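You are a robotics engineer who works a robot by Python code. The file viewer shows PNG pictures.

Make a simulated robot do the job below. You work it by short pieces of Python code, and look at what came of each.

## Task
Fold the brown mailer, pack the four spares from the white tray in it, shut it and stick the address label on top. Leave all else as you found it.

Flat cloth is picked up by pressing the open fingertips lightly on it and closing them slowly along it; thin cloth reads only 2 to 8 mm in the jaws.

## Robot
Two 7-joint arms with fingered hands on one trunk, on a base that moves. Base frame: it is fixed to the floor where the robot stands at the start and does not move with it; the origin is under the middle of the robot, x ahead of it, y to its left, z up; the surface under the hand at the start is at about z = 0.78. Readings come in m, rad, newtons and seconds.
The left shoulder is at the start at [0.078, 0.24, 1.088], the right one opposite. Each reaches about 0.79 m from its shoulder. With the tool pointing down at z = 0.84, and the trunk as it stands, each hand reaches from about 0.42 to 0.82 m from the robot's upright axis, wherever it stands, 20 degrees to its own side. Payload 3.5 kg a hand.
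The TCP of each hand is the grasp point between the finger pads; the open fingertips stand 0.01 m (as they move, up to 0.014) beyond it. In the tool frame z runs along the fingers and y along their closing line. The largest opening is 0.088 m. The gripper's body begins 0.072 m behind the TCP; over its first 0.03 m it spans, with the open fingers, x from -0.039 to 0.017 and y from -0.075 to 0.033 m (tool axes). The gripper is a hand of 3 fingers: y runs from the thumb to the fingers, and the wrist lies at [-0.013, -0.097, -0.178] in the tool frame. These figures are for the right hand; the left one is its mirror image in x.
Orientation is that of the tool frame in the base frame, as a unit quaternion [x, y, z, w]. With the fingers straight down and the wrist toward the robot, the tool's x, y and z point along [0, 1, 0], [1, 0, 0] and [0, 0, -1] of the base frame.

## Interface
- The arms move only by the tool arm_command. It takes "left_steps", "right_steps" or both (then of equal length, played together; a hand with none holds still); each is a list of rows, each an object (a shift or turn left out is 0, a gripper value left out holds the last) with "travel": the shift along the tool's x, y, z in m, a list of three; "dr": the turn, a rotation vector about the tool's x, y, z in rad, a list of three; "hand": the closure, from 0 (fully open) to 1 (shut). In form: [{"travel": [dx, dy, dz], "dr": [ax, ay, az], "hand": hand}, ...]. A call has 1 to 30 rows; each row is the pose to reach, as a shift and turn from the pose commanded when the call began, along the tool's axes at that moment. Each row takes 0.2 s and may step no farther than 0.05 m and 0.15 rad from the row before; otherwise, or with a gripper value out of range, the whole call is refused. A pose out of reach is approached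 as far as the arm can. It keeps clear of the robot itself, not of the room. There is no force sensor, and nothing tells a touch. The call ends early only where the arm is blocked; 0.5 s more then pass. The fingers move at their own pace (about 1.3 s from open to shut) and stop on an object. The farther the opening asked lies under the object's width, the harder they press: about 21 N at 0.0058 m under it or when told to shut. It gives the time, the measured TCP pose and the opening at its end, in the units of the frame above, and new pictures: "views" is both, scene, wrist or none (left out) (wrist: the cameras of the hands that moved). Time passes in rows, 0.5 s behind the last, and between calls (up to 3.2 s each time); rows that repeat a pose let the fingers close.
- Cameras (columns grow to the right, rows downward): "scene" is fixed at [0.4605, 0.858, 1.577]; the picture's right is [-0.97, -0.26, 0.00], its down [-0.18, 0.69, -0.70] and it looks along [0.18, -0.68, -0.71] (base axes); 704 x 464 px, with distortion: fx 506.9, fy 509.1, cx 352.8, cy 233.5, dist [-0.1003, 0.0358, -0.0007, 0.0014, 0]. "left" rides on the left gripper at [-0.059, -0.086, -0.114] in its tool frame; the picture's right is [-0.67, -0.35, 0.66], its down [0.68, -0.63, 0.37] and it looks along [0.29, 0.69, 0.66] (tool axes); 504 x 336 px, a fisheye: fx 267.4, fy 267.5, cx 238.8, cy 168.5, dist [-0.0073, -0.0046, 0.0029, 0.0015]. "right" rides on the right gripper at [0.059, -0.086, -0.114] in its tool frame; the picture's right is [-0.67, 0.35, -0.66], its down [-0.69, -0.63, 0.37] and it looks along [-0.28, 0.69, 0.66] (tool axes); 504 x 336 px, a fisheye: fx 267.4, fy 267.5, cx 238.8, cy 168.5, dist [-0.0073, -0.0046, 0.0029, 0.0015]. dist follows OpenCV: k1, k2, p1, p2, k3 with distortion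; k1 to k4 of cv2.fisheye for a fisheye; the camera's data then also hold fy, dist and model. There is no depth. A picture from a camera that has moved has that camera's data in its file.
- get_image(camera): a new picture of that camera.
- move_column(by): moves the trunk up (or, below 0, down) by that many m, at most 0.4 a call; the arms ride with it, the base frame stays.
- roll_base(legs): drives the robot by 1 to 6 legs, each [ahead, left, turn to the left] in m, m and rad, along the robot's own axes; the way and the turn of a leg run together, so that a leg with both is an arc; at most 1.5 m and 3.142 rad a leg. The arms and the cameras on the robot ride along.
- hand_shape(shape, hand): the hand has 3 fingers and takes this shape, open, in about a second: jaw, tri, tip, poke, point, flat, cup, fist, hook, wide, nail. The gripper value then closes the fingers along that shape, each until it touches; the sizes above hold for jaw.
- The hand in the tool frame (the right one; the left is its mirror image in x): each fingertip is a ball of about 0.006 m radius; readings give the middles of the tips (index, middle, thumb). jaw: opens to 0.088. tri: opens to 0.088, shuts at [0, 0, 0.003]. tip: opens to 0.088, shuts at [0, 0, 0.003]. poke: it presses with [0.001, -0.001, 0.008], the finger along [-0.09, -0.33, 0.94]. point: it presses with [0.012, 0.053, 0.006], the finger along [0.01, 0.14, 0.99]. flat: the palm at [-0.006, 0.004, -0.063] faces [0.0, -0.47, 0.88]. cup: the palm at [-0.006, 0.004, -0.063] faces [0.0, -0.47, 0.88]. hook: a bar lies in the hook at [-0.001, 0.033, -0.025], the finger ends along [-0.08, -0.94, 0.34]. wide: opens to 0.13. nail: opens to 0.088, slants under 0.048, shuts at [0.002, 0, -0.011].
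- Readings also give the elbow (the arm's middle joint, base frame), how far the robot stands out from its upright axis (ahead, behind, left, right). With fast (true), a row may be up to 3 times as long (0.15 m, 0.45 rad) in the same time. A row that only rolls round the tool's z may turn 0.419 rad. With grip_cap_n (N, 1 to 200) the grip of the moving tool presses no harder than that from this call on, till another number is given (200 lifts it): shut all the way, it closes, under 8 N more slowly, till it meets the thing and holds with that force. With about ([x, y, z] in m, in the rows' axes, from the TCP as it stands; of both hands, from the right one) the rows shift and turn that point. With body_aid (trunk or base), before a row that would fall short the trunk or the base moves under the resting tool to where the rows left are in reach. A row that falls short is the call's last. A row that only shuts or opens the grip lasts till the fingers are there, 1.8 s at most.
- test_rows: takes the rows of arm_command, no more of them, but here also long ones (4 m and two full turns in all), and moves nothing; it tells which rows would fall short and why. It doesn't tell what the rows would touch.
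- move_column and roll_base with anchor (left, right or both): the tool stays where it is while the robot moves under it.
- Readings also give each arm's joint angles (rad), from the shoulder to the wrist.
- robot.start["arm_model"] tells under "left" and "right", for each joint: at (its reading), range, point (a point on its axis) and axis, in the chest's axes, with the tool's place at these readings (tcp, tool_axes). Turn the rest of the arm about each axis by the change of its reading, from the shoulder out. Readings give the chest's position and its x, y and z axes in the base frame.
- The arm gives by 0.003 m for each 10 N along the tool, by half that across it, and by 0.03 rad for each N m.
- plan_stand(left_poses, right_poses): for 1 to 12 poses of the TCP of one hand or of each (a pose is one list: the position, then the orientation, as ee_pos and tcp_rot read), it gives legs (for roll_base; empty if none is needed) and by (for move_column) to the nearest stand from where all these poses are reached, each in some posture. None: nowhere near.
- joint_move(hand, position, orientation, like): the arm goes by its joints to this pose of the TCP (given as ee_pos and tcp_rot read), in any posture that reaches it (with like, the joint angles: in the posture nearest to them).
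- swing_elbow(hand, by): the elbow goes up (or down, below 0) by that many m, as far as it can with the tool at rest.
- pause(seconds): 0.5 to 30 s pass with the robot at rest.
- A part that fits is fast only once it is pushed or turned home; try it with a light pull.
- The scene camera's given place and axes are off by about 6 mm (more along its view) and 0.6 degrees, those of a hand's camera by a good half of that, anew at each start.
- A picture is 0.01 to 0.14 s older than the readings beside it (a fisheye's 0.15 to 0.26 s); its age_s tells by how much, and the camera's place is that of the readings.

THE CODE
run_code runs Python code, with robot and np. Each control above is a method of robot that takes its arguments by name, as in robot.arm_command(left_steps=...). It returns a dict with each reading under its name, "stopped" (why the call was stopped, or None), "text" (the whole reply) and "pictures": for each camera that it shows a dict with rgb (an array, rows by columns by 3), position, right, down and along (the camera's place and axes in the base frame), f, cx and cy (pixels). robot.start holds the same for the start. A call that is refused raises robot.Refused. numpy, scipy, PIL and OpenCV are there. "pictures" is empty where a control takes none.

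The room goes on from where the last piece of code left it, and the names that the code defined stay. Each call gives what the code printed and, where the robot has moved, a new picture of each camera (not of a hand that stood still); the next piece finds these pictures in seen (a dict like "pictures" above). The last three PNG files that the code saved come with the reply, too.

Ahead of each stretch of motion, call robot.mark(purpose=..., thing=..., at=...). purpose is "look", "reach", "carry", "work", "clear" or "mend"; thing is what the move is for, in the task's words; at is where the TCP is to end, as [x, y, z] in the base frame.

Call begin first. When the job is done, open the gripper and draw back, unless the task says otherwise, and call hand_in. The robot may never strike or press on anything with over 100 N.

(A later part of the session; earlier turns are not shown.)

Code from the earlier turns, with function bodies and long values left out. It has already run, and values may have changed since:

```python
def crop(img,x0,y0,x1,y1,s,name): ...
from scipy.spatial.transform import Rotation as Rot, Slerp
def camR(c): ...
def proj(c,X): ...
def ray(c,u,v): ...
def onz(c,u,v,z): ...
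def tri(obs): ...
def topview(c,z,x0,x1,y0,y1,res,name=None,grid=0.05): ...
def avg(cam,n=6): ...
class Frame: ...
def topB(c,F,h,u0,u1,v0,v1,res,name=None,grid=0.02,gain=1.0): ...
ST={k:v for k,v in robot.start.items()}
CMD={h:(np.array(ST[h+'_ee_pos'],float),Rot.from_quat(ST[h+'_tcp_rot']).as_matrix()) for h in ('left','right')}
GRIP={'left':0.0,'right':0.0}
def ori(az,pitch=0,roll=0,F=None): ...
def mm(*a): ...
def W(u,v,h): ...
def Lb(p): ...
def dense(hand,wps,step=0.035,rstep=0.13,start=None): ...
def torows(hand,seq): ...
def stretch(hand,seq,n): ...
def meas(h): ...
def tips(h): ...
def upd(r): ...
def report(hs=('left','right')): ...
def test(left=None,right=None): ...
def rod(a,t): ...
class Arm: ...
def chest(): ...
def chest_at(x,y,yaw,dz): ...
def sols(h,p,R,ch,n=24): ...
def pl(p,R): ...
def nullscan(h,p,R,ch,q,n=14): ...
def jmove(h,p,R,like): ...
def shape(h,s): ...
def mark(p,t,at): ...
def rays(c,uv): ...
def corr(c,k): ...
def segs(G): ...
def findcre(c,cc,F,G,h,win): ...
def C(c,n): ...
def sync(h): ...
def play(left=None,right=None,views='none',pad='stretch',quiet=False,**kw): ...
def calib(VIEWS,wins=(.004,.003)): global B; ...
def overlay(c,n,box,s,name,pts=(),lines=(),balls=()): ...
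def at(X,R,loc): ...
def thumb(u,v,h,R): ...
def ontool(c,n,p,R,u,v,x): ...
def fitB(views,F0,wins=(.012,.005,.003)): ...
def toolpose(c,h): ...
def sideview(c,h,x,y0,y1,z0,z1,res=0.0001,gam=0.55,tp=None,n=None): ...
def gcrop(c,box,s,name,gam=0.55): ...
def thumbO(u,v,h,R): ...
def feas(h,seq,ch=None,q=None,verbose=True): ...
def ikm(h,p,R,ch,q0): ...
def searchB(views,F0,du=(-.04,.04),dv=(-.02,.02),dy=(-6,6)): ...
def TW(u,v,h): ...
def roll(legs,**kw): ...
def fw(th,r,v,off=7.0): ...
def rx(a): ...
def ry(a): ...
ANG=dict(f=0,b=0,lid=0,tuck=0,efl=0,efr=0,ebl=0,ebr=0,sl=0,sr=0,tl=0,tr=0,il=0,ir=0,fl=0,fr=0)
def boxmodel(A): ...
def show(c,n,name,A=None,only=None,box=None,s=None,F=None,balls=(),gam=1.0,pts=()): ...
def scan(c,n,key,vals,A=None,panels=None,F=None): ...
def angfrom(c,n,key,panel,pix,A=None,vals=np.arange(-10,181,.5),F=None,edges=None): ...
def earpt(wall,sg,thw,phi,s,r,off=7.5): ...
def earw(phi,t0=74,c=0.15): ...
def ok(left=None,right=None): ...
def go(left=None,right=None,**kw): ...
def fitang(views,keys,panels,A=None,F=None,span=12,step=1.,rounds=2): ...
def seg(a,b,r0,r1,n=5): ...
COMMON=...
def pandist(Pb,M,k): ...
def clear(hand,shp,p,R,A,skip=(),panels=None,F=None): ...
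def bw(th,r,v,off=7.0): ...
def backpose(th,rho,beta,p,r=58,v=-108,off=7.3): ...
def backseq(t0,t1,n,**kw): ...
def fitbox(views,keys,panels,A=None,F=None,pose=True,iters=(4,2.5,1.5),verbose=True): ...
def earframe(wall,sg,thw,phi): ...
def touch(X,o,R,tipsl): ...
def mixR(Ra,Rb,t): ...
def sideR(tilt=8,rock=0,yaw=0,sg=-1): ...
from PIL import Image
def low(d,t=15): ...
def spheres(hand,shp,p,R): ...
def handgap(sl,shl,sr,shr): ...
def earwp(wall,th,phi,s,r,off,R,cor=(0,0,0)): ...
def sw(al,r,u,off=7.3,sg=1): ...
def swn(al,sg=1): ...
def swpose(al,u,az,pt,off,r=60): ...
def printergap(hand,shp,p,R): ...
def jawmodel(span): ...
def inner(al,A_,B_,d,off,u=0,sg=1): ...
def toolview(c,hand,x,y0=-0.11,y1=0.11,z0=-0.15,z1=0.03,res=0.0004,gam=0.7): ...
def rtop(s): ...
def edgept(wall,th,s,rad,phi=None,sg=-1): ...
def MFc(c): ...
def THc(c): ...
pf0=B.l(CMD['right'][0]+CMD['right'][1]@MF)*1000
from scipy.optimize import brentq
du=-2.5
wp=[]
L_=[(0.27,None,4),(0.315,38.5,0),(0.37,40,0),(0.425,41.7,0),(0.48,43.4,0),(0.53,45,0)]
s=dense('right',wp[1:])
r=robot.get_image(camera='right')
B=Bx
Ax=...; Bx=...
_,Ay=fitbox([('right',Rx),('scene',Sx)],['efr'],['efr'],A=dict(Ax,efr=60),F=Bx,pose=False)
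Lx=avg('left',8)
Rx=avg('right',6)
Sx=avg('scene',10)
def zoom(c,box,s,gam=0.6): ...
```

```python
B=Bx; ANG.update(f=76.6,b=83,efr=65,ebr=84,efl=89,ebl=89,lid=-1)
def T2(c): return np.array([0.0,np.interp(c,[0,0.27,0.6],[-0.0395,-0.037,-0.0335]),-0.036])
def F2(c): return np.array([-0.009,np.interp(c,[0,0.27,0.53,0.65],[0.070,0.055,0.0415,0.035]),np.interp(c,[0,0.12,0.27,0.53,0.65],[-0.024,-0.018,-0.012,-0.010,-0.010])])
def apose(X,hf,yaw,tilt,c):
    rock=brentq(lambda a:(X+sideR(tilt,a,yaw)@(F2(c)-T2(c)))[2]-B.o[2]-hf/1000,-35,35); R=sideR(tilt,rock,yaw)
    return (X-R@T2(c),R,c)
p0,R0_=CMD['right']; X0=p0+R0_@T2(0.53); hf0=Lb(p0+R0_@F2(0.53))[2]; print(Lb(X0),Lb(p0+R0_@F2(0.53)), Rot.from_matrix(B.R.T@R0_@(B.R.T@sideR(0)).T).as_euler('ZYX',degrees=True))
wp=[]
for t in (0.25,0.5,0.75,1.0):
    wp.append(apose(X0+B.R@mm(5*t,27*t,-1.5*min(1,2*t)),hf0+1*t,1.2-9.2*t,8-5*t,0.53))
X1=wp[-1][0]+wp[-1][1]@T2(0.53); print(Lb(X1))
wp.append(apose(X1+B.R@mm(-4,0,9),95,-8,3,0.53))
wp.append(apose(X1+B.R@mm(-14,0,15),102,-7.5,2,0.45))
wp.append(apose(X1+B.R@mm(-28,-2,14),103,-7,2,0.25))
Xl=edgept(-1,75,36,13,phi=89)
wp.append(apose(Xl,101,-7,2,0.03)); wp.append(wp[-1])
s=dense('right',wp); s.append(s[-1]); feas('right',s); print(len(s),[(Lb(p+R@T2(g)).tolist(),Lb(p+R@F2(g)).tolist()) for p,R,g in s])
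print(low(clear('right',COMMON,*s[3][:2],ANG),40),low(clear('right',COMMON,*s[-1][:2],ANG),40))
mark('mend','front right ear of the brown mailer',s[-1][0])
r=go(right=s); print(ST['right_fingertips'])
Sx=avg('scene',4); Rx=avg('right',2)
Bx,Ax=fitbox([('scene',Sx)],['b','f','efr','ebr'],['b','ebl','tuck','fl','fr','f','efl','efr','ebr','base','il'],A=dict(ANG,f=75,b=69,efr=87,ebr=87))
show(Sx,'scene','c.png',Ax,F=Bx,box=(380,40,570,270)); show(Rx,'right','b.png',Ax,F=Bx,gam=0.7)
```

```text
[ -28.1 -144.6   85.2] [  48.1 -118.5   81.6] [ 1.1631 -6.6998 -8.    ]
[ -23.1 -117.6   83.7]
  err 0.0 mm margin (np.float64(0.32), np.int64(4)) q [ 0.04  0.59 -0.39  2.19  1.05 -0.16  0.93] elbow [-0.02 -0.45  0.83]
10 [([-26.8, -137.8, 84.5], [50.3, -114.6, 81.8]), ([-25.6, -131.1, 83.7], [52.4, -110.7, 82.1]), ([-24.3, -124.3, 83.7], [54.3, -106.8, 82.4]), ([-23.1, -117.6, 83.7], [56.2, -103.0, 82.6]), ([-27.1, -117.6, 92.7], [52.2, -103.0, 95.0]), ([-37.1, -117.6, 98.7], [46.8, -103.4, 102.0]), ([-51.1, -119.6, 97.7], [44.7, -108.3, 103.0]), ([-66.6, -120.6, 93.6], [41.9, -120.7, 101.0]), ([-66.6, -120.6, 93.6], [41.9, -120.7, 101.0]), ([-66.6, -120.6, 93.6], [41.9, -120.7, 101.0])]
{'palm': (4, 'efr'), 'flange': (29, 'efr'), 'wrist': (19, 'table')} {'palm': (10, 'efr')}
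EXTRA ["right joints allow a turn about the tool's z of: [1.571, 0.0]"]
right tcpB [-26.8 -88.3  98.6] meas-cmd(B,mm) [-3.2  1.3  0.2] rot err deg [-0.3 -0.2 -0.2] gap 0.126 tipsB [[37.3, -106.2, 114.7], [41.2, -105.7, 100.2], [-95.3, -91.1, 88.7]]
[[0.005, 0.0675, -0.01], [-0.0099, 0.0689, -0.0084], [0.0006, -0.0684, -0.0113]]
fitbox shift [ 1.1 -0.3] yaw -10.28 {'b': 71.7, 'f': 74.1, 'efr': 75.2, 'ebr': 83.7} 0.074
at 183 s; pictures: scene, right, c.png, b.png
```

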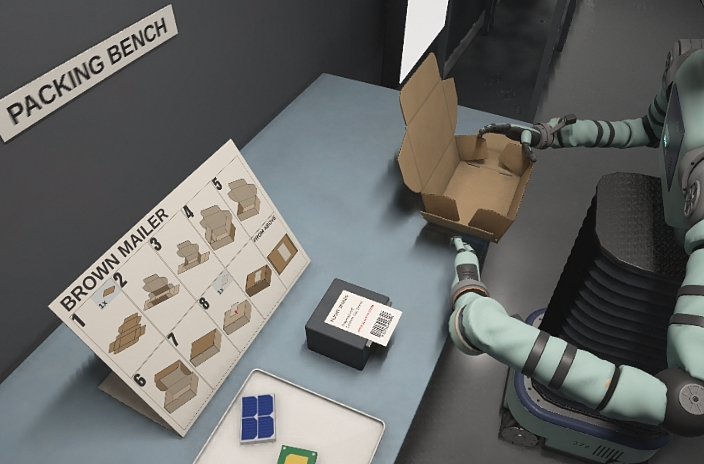

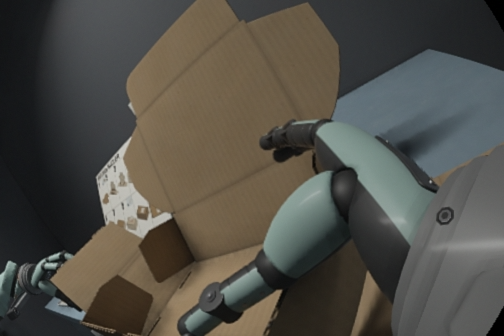

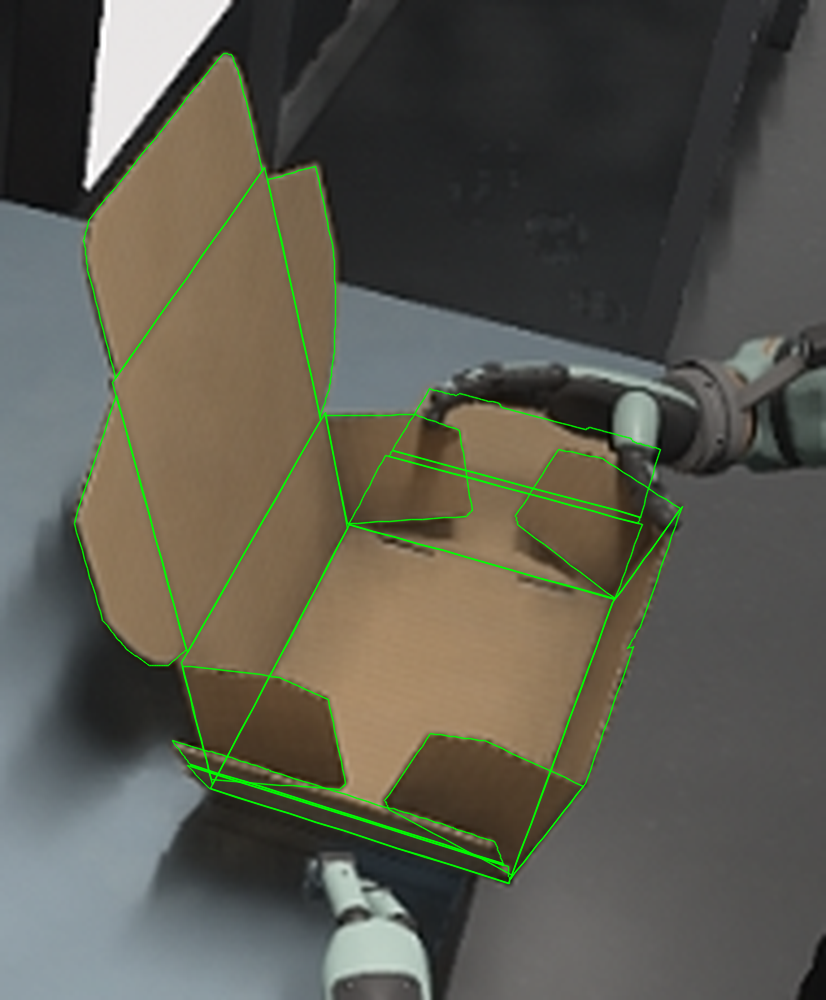

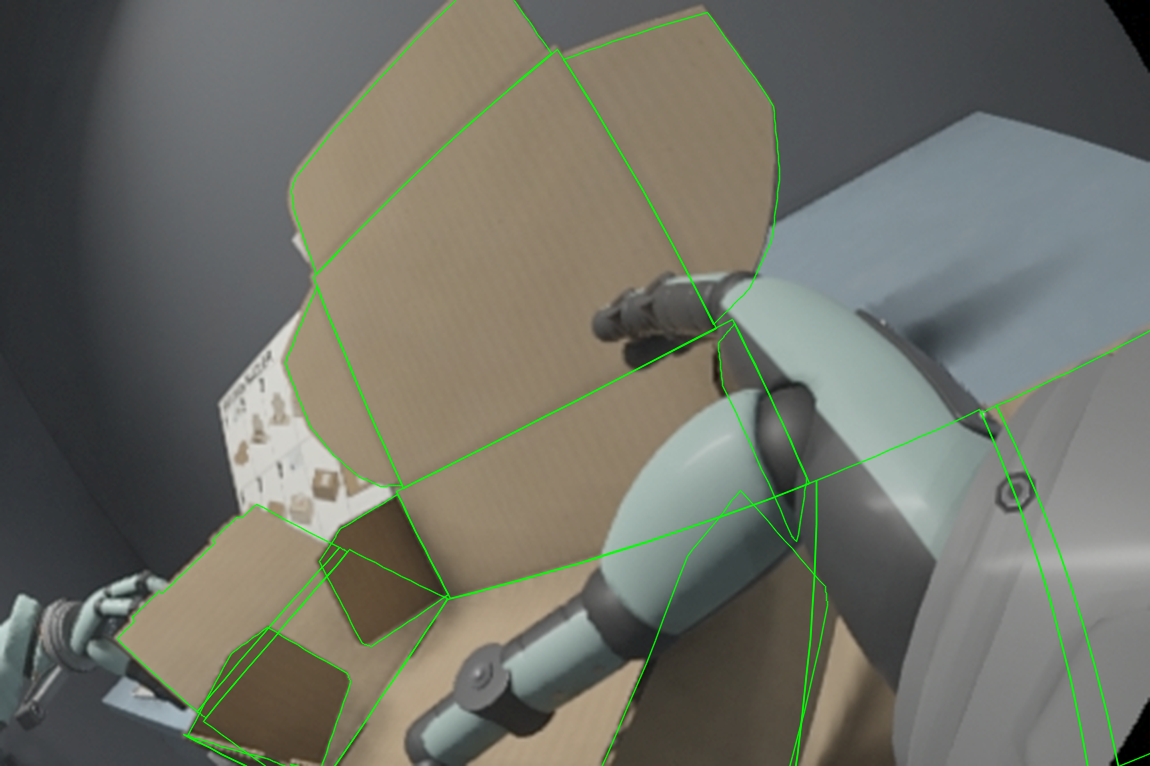

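```python
B=Bx; ANG.update(f=74.1,b=71.7,efr=76,ebr=85)
cor=B.R@mm(3,-1,0); c=0.12; wp=[]
for th,s_,phi,rad,hf in[(74,38,78,10.5,99),(75,39.5,78,6.8,97.5),(78.5,41,81,6.8,97),(82,42.5,84,6.8,96.5),(85.5,44,87,6.8,96.5),(88.5,45,90,6.8,96.5)]:
    wp.append(apose(edgept(-1,th,s_,rad,phi=phi)+cor,hf,-7,1.5,c))
s=dense('right',wp); print(len(s),[(Lb(p+R@T2(g)).tolist(),Lb(p+R@F2(g)).tolist()) for p,R,g in s]); print(low(clear('right',COMMON,*s[-1][:2],dict(ANG,f=88,efr=89)),40))
mark('mend','front wall of the brown mailer, by its right ear',s[-1][0])
r=go(right=s); print(ST['right_fingertips'])
Sx=avg('scene',4); Rx=avg('right',2)
Bx,Ax=fitbox([('scene',Sx)],['b','f','efr','ebr'],['b','ebl','tuck','fl','fr','f','efl','efr','ebr','base','il'],A=dict(ANG,f=87,efr=85))
show(Sx,'scene','c.png',Ax,F=Bx,box=(380,40,570,270)); show(Rx,'right','b.png',Ax,F=Bx,gam=0.7)
```

```text
6 [([-63.4, -128.9, 91.5], [39.9, -123.7, 99.0]), ([-59.4, -129.2, 88.0], [43.7, -124.0, 97.5]), ([-52.3, -127.4, 87.1], [50.8, -122.2, 97.0]), ([-45.3, -125.4, 85.6], [57.7, -120.2, 96.5]), ([-38.5, -123.3, 83.6], [64.2, -118.0, 96.5]), ([-33.2, -121.0, 81.4], [69.3, -115.7, 96.5])]
{'palm': (18, 'ebr'), 'flange': (23, 'ir'), 'wrist': (6, 'table')}
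EXTRA ["right joints allow a turn about the tool's z of: [0.0, -6.283]"]
right tcpB [  5.2 -89.9  91.9] meas-cmd(B,mm) [-3.2 -0.   2.2] rot err deg [-0.4  0.6  0. ] gap 0.116 tipsB [[63.8, -103.2, 111.8], [67.4, -102.4, 98.1], [-58.0, -89.8, 81.3]]
[[0.0054, 0.0627, -0.0064], [-0.0087, 0.063, -0.0047], [0.0039, -0.0635, -0.0076]]
fitbox shift [0.1 0.5] yaw -10.27 {'b': 71.4, 'f': 90.0, 'efr': 83.9, 'ebr': 82.2} 0.074
at 184 s; pictures: scene, right, c.png, b.png
```

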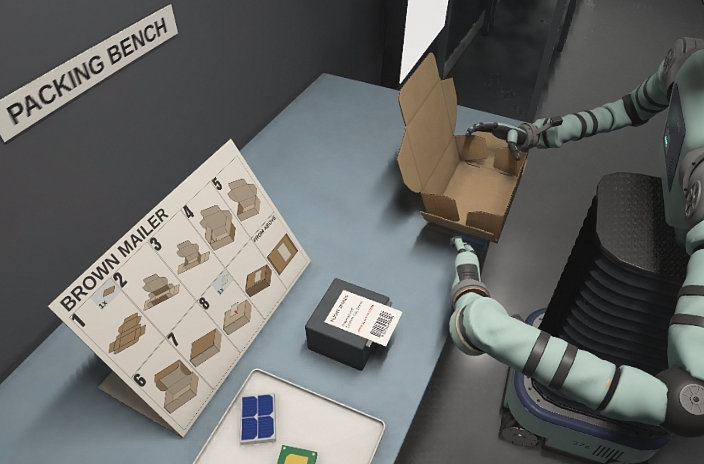

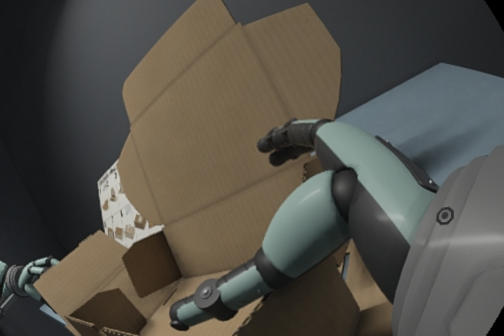

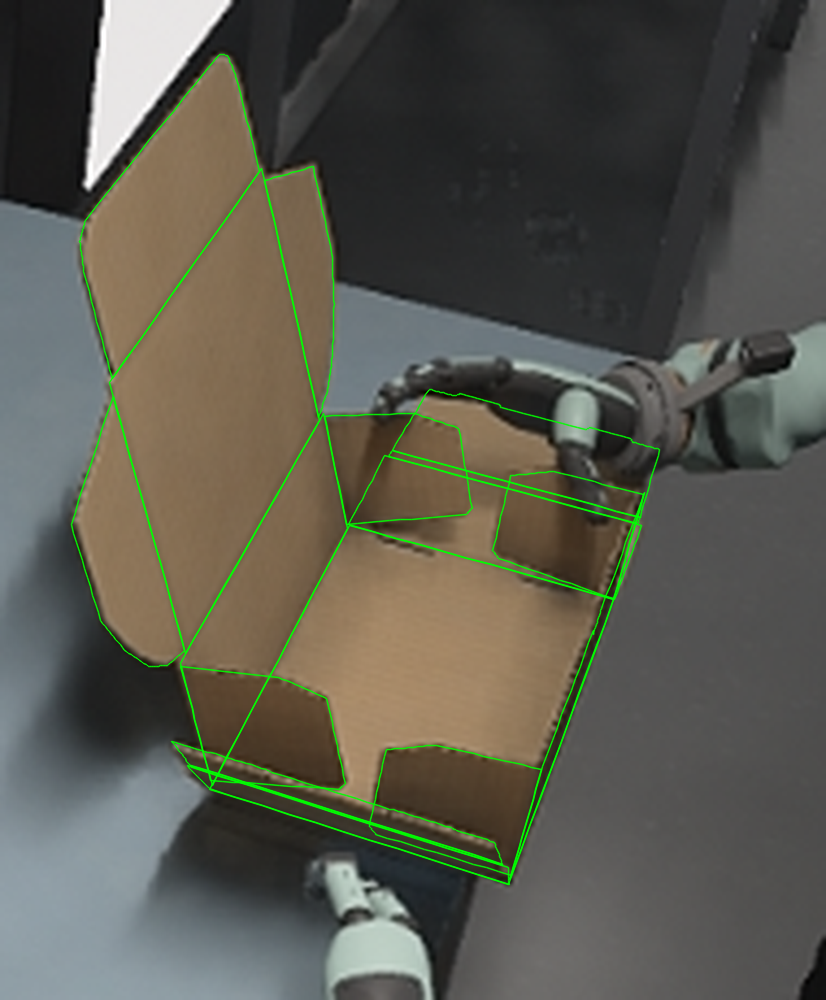

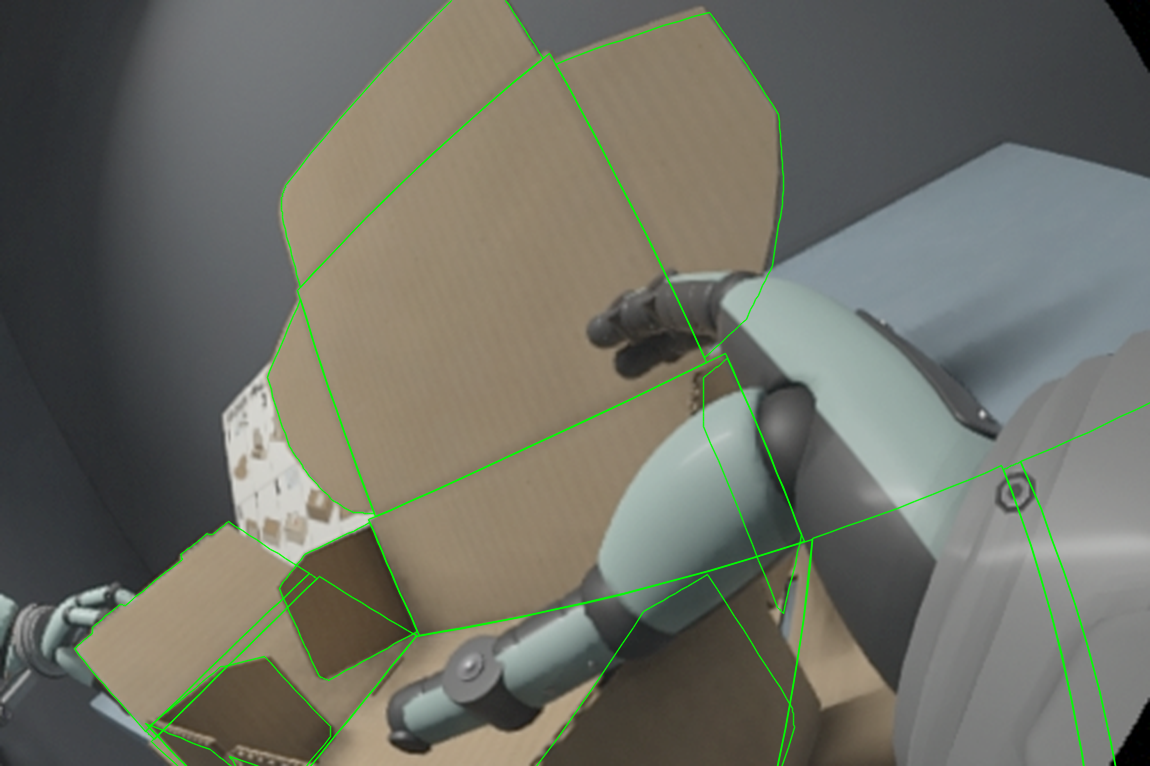

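```python
B=Bx; ANG.update(f=90,b=71.4,efr=84,ebr=85)
Xc=CMD['right'][0]+CMD['right'][1]@T2(0.12)
def F2(c): return np.array([-0.009,np.interp(c,[0.12,0.27,0.53,0.65],[0.061,0.0555,0.0425,0.036]),np.interp(c,[0.12,0.27,0.53,0.65],[-0.025,-0.019,-0.015,-0.014])])
cs=[0.12,0.12,0.2,0.28,0.36,0.44,0.51,0.57,0.62]; wp=[]
for k,c in enumerate(cs):
    cl=c if k==0 else (c+cs[min(k+1,len(cs)-1)])/2   # the pose leads the closure by half a row
    t=(cl-0.12)/0.5; X=Xc+B.R@mm(-1.5*t,1.5*t,0); yaw=-7-5*t; hf=88
    for it in range(3):
        p,R,_=apose(X,hf,yaw,1.5,cl); uf=Lb(p+R@F2(cl))[0]-3.2; s_=42+3.5*t
        th=brentq(lambda a:B.l(edgept(1,a,s_,7.85))[0]*1000-uf,50,110); hf=B.l(edgept(1,th,s_,7.85))[2]*1000-2.5-1.2*t+(2.5 if k==0 else 0)
    wp.append((p,R,c)); print(c,round(th,1),Lb(p+R@F2(cl)),Lb(p))
s=dense('right',wp); print(len(s))
mark('mend','back wall of the brown mailer, by its right ear',s[-1][0])
r=go(right=s); print(ST['right_fingertips'])
Sx=avg('scene',4); Rx=avg('right',2)
Bx,Ax=fitbox([('scene',Sx)],['b','f','efr','ebr'],['b','ebl','tuck','fl','fr','f','efl','efr','ebr','base','il'],A=dict(ANG,f=88,b=87,ebr=92))
show(Sx,'scene','c.png',Ax,F=Bx,box=(390,40,570,270)); show(Rx,'right','b.png',Ax,F=Bx,gam=0.7)
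```

```text
0.12 72.4 [  66.7 -122.9   90.4] [  8.7 -90.4  87.5]
0.12 73.2 [  65.2 -121.7   87.7] [  8.6 -90.5  86.5]
0.2 75.1 [  61.8 -119.1   87. ] [  8.1 -90.8  86.4]
0.28 77.4 [  57.6 -117.6   85.9] [  7.5 -91.   86.1]
0.36 80.2 [  52.9 -116.6   84.5] [  6.9 -91.2  85.8]
0.44 82.7 [  48.6 -115.6   83. ] [  6.3 -91.4  85.3]
0.51 85.0 [  44.7 -114.7   81.4] [  5.8 -91.5  84.7]
0.57 87.1 [  41.2 -114.1   79.8] [  5.4 -91.6  84.1]
0.62 88.0 [  39.8 -113.8   79.1] [  5.4 -91.7  83.9]
9
EXTRA ["right joints allow a turn about the tool's z of: [1.571, 0.0]"]
right tcpB [  1.8 -90.8  83.9] meas-cmd(B,mm) [-3.6  0.9  0. ] rot err deg [-0.3 -0.4 -0. ] gap 0.0298 tipsB [[17.9, -91.7, 89.4], [27.3, -94.8, 77.4], [-7.1, -88.8, 84.7]]
[[0.0038, 0.0165, 0.0024], [-0.0092, 0.0249, 0.0017], [0.0018, -0.0089, 0.0001]]
fitbox shift [-1.4  1.4] yaw -10.3 {'b': 91.0, 'f': 88.8, 'efr': 93.8, 'ebr': 100.4} 0.072
at 187 s; pictures: scene, right, c.png, b.png
```

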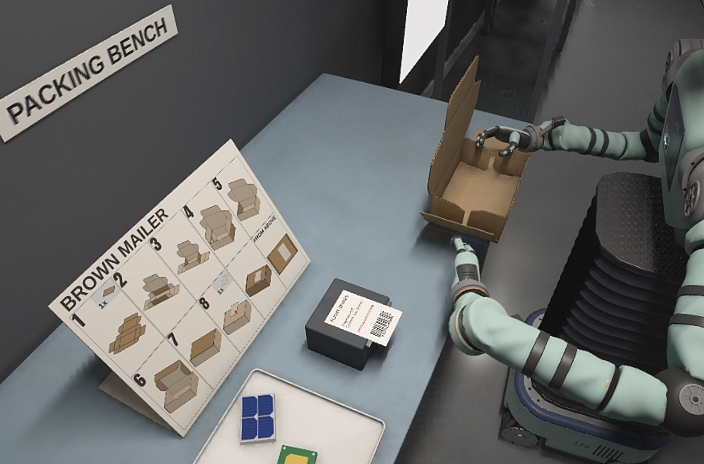

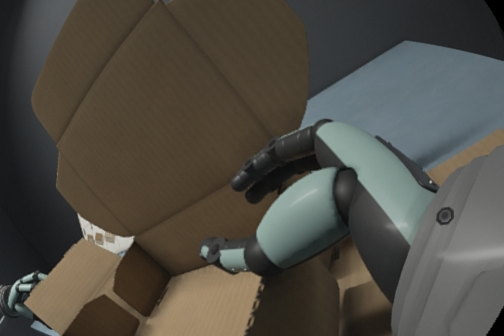

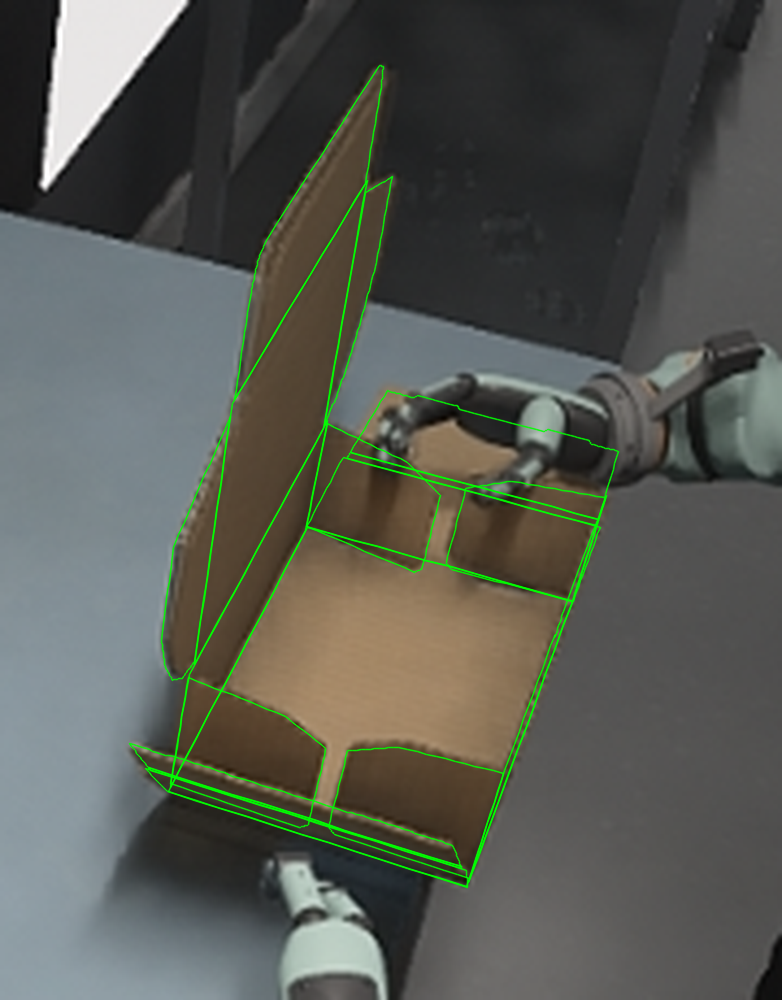

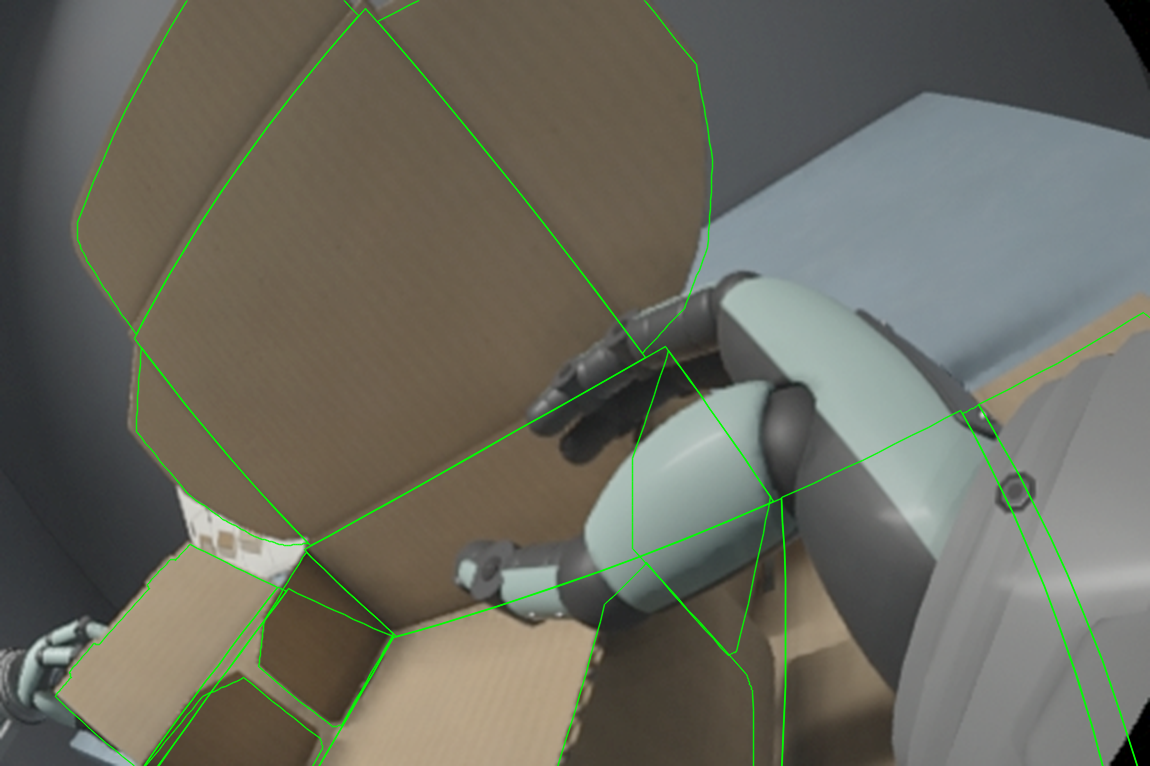

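```python
B=Bx; ANG.update(Ax)
Sx=avg('scene',5); Rx=avg('right',2); Lx=avg('left',2)
Bx,Ax=fitbox([('scene',Sx)],['b','f','efr','ebr','lid','efl','ebl'],['b','ebl','tuck','fl','fr','f','efl','efr','ebr','base','il'])
show(Sx,'scene','c.png',Ax,F=Bx,box=(390,40,570,270)); show(Rx,'right','b.png',Ax,F=Bx,gam=0.7); show(Lx,'left','a.png',Ax,F=Bx,gam=0.7)
```

```text
fitbox shift [0.5 2.1] yaw -10.22 {'b': 91.7, 'f': 87.7, 'efr': 92.1, 'ebr': 97.0, 'lid': -1.7, 'efl': 91.8, 'ebl': 91.8} 0.072
at 187 s; pictures: c.png, b.png, a.png
```

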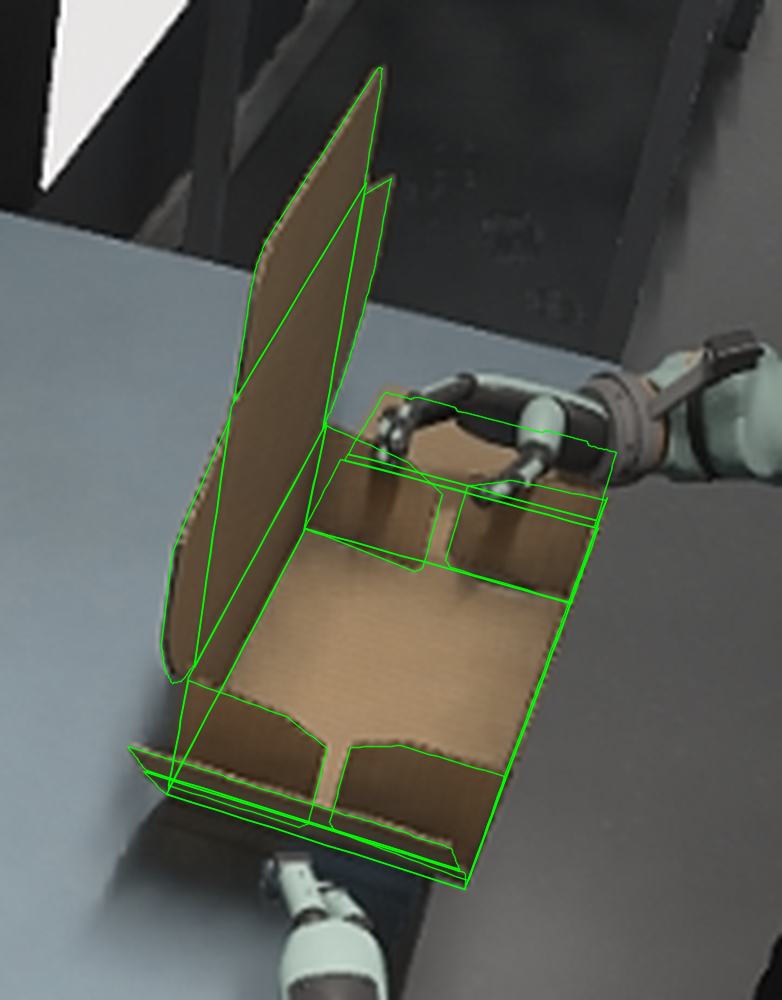

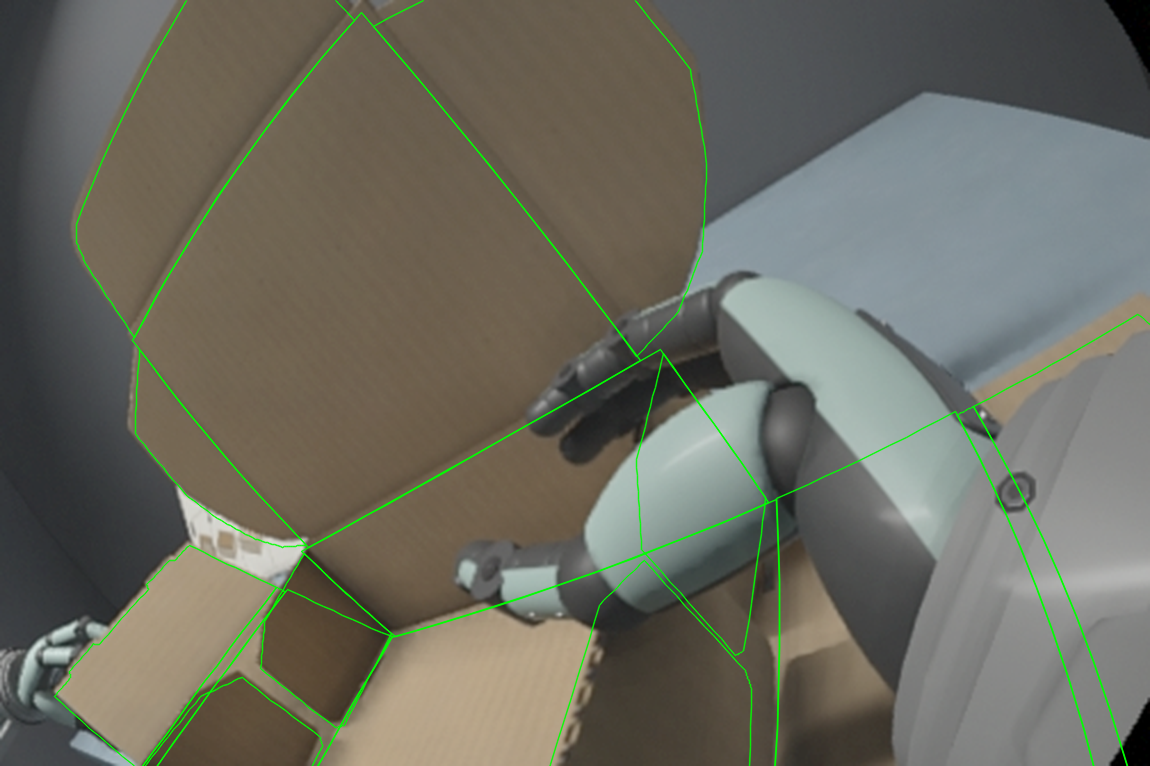

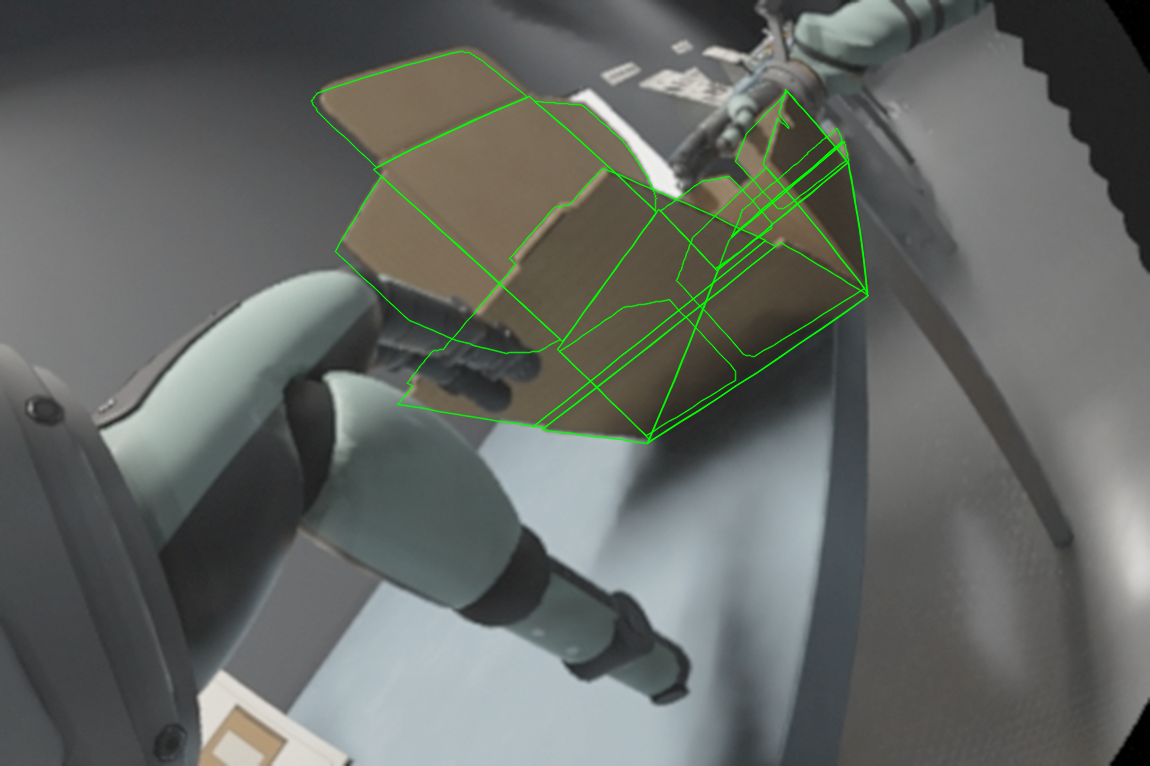

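```python
ANG.update(b=91,f=88,lid=-1,efl=90,ebl=90,efr=93,ebr=99)
p0,R0_=CMD['right']; piv=p0+R0_@np.array([0,-0.028,-0.036])
dR=B.R@ry(-2.0)@B.R.T
pr=piv+dR@(p0-piv)+B.R@mm(1.2,0,-0.2); print(Lb(pr+dR@R0_@F2(0.62))-Lb(p0+R0_@F2(0.62)))
def JFs(span): return np.array([0.002,span/2000,0.0025])
def jpose(ang,d,az,pt,span,off=7.3,u=0):
    R=ori(az,pt); X,n=inner(*ang,d,off,u); return (X-R@JFs(span),R,float(np.clip((100-span)/87,0,1)))
w=jpose((50,0,0),52,-66,37,100,off=15,u=-4); print(low(clear('left',jawmodel(0.1),w[0],w[1],ANG)))
sl=dense('left',[w+(0.015,)])
mark('reach','left inner wall of the brown mailer',sl[-1][0])
r=go(left=sl,right=[(pr,dR@R0_,GRIP['right'])]); print(ST['right_fingertips'])
Sx=avg('scene',5); Rx=avg('right',2); Lx=avg('left',2)
Bx,Ax=fitbox([('scene',Sx),('left',Lx),('right',Rx)],['b','f','lid','sl'],['b','ebl','tuck','fl','f','efl','il','sl'])
show(Sx,'scene','c.png',Ax,F=Bx,box=(390,40,570,270)); show(Rx,'right','b.png',Ax,F=Bx,gam=0.7); show(Lx,'left','a.png',Ax,F=Bx,gam=0.7)
```

```text
[1.3 0.  2.2]
{'index': (3, 'il'), 'middle': (8, 'il')}
EXTRA ["left joints allow a turn about the tool's z of: [3.665, -0.873]", "right joints allow a turn about the tool's z of: [1.571, 0.0]"]
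left tcpB [-22.2 260.4  67.8] meas-cmd(B,mm) [0.4 0.9 0.4] rot err deg [-0.2  0.1  0.1] gap 0.0831 tipsB [[-11.0, 221.8, 95.6], [3.7, 226.0, 95.5], [-37.8, 296.6, 36.7]]
right tcpB [  5.6 -92.4  87. ] meas-cmd(B,mm) [-2.4  0.7  2.1] rot err deg [ 0.  -0.1  0.3] gap 0.0468 tipsB [[34.3, -95.4, 96.5], [37.4, -95.7, 81.9], [-22.0, -83.3, 85.5]]
[[0.0055, 0.0298, 0.0028], [-0.0094, 0.0308, 0.0034], [0.0025, -0.0288, 0.0033]]
fitbox shift [0.7 1.1] yaw -9.64 {'b': 87.1, 'f': 86.8, 'lid': 1.1, 'sl': 49.3} 0.161
at 189 s; pictures: scene, right, left, c.png, b.png, a.png
```

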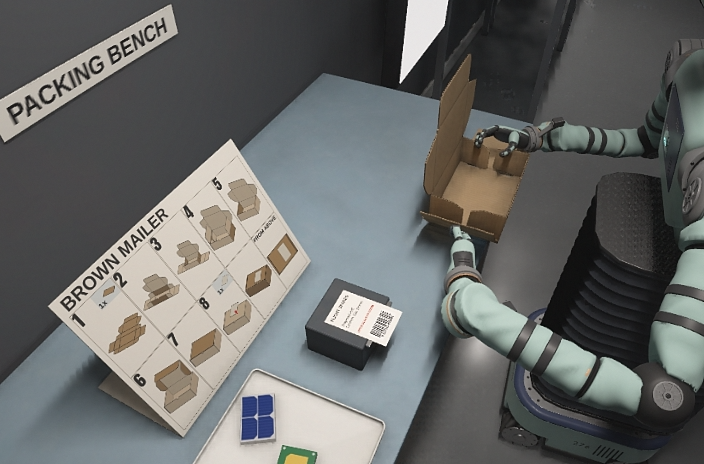

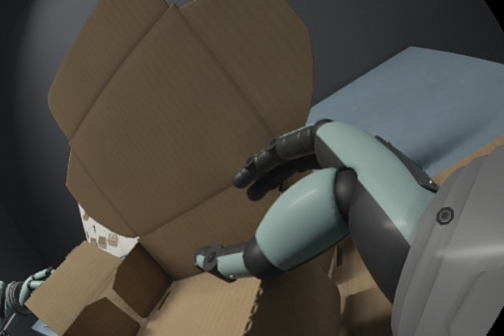

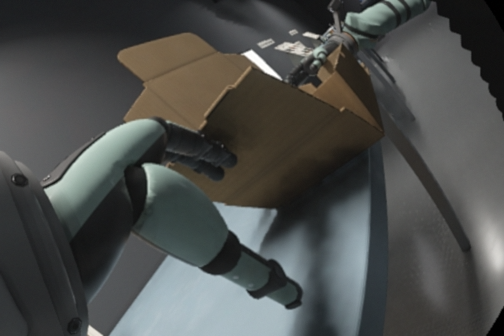

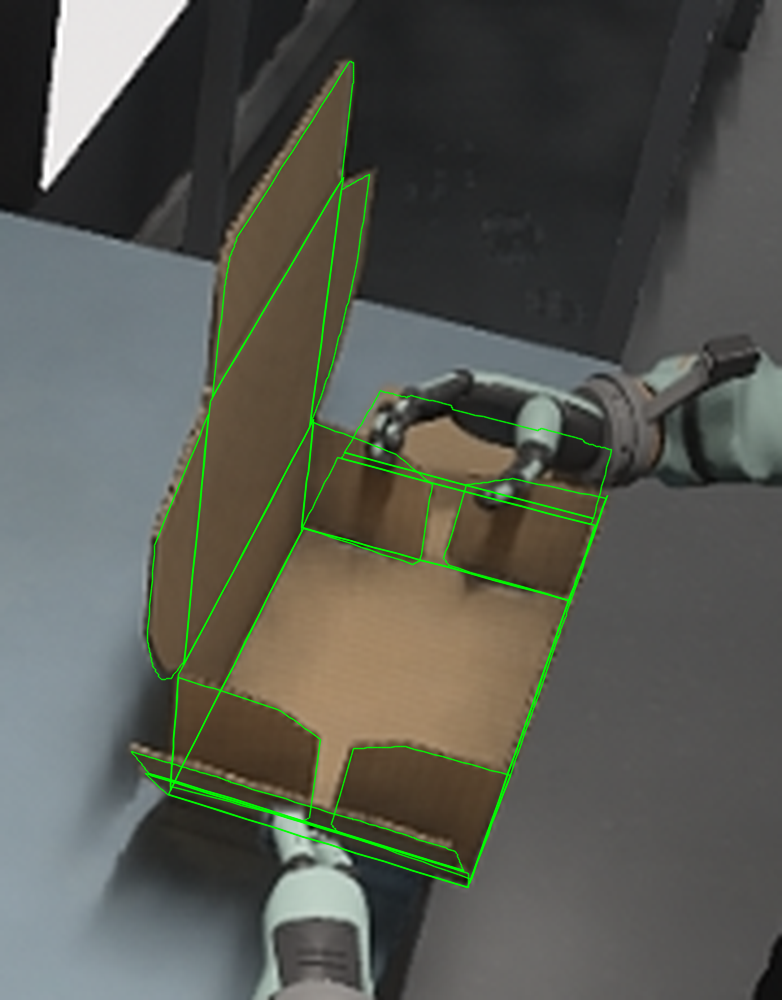

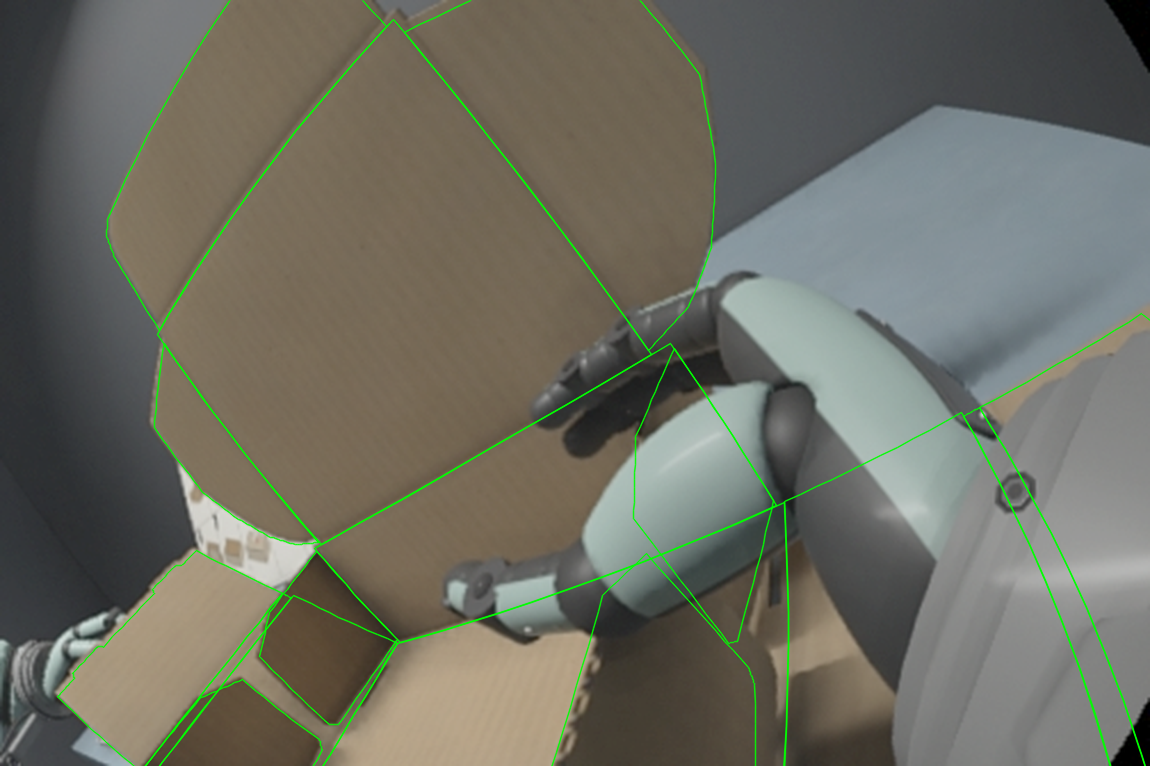

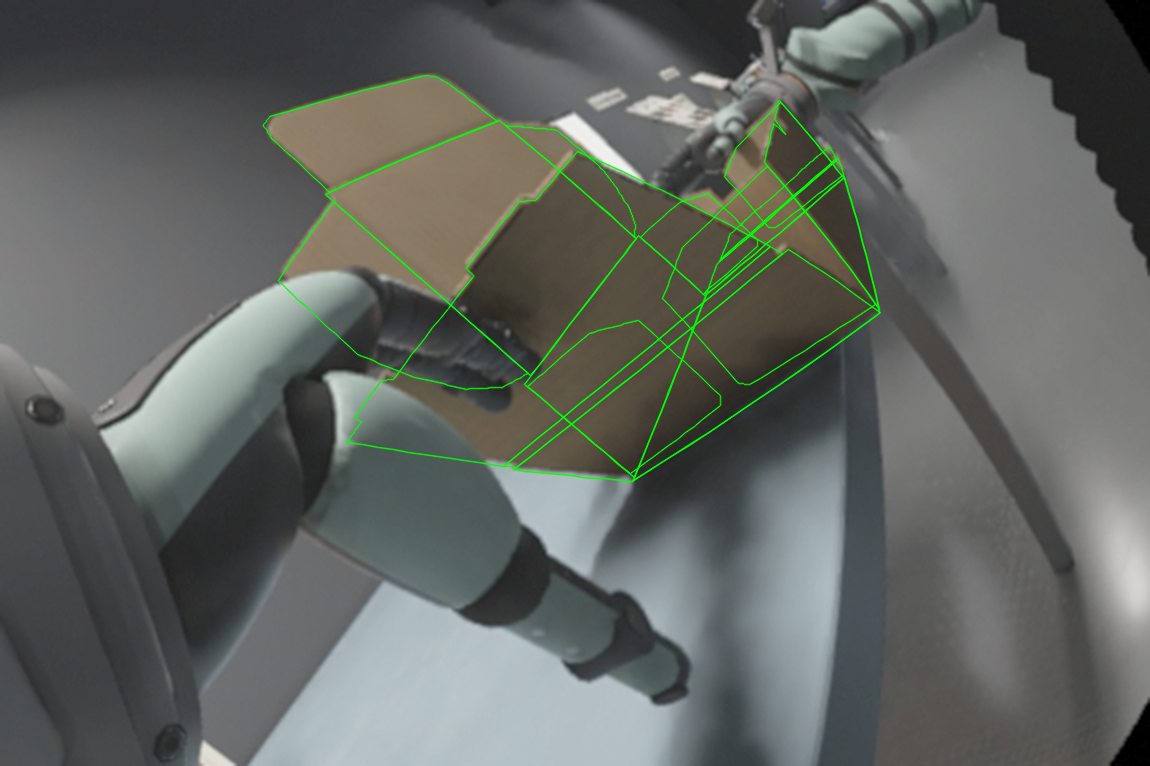

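```python
B=Frame(*Bx.w(mm(0,-1,0)),Bx.yaw); ANG.update(b=87,f=87,lid=1,sl=50)
K=[((52,0,0),54,-66,37),((59,1,0),55,-67,37),((66,3,1),55,-68,36),((73,8,4),55,-70,36),((79,13,8),55,-72,36),((85,18,12),55,-75,36),((90,23,17),54,-78,36)]
sl=dense('left',[jpose(a,d,az,pt,100) for a,d,az,pt in K]); feas('left',sl); print(len(sl))
mark('work','left inner wall of the brown mailer',sl[-1][0])
r=go(left=sl); report(('right',))
Sx=avg('scene',3); Rx=avg('right',2); Lx=avg('left',2)
Bx,Ax=fitbox([('scene',Sx),('left',Lx),('right',Rx)],['b','f','sl','tl','il'],['b','tuck','fl','f','il','sl','fr'],A=dict(ANG,sl=90,tl=23,il=17))
show(Sx,'scene','c.png',Ax,F=Bx,box=(390,40,570,270)); show(Rx,'right','b.png',Ax,F=Bx,gam=0.7); show(Lx,'left','a.png',Ax,F=Bx,gam=0.7)
```

```text
err 0.0 mm margin (np.float64(0.46), np.int64(5)) q [ 0.47  0.62 -0.04  1.9   2.2  -1.52 -0.49] elbow [0.19 0.33 0.86]
7
EXTRA ["left joints allow a turn about the tool's z of: [3.84, -0.524]"]
left tcpB [-10.6 131.8 103. ] meas-cmd(B,mm) [ 0.1 -0.4 -0.1] rot err deg [-0.3  0.3  0.1] gap 0.0806 tipsB [[-7.4, 91.4, 130.2], [7.8, 92.4, 130.0], [-18.4, 171.0, 72.5]]
right tcpB [  3.6 -92.8  86.8] meas-cmd(B,mm) [-2.5  0.6  1.9] rot err deg [ 0.  -0.1  0.3] gap 0.0474 tipsB [[32.3, -96.1, 96.3], [35.4, -96.4, 81.7], [-25.0, -83.3, 84.4]]
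fitbox shift [ -0.  -15.5] yaw -9.52 {'b': 86.9, 'f': 86.9, 'sl': 93.0, 'tl': -3.1, 'il': 25.6} 0.166
at 191 s; pictures: scene, left, c.png, b.png, a.png
```

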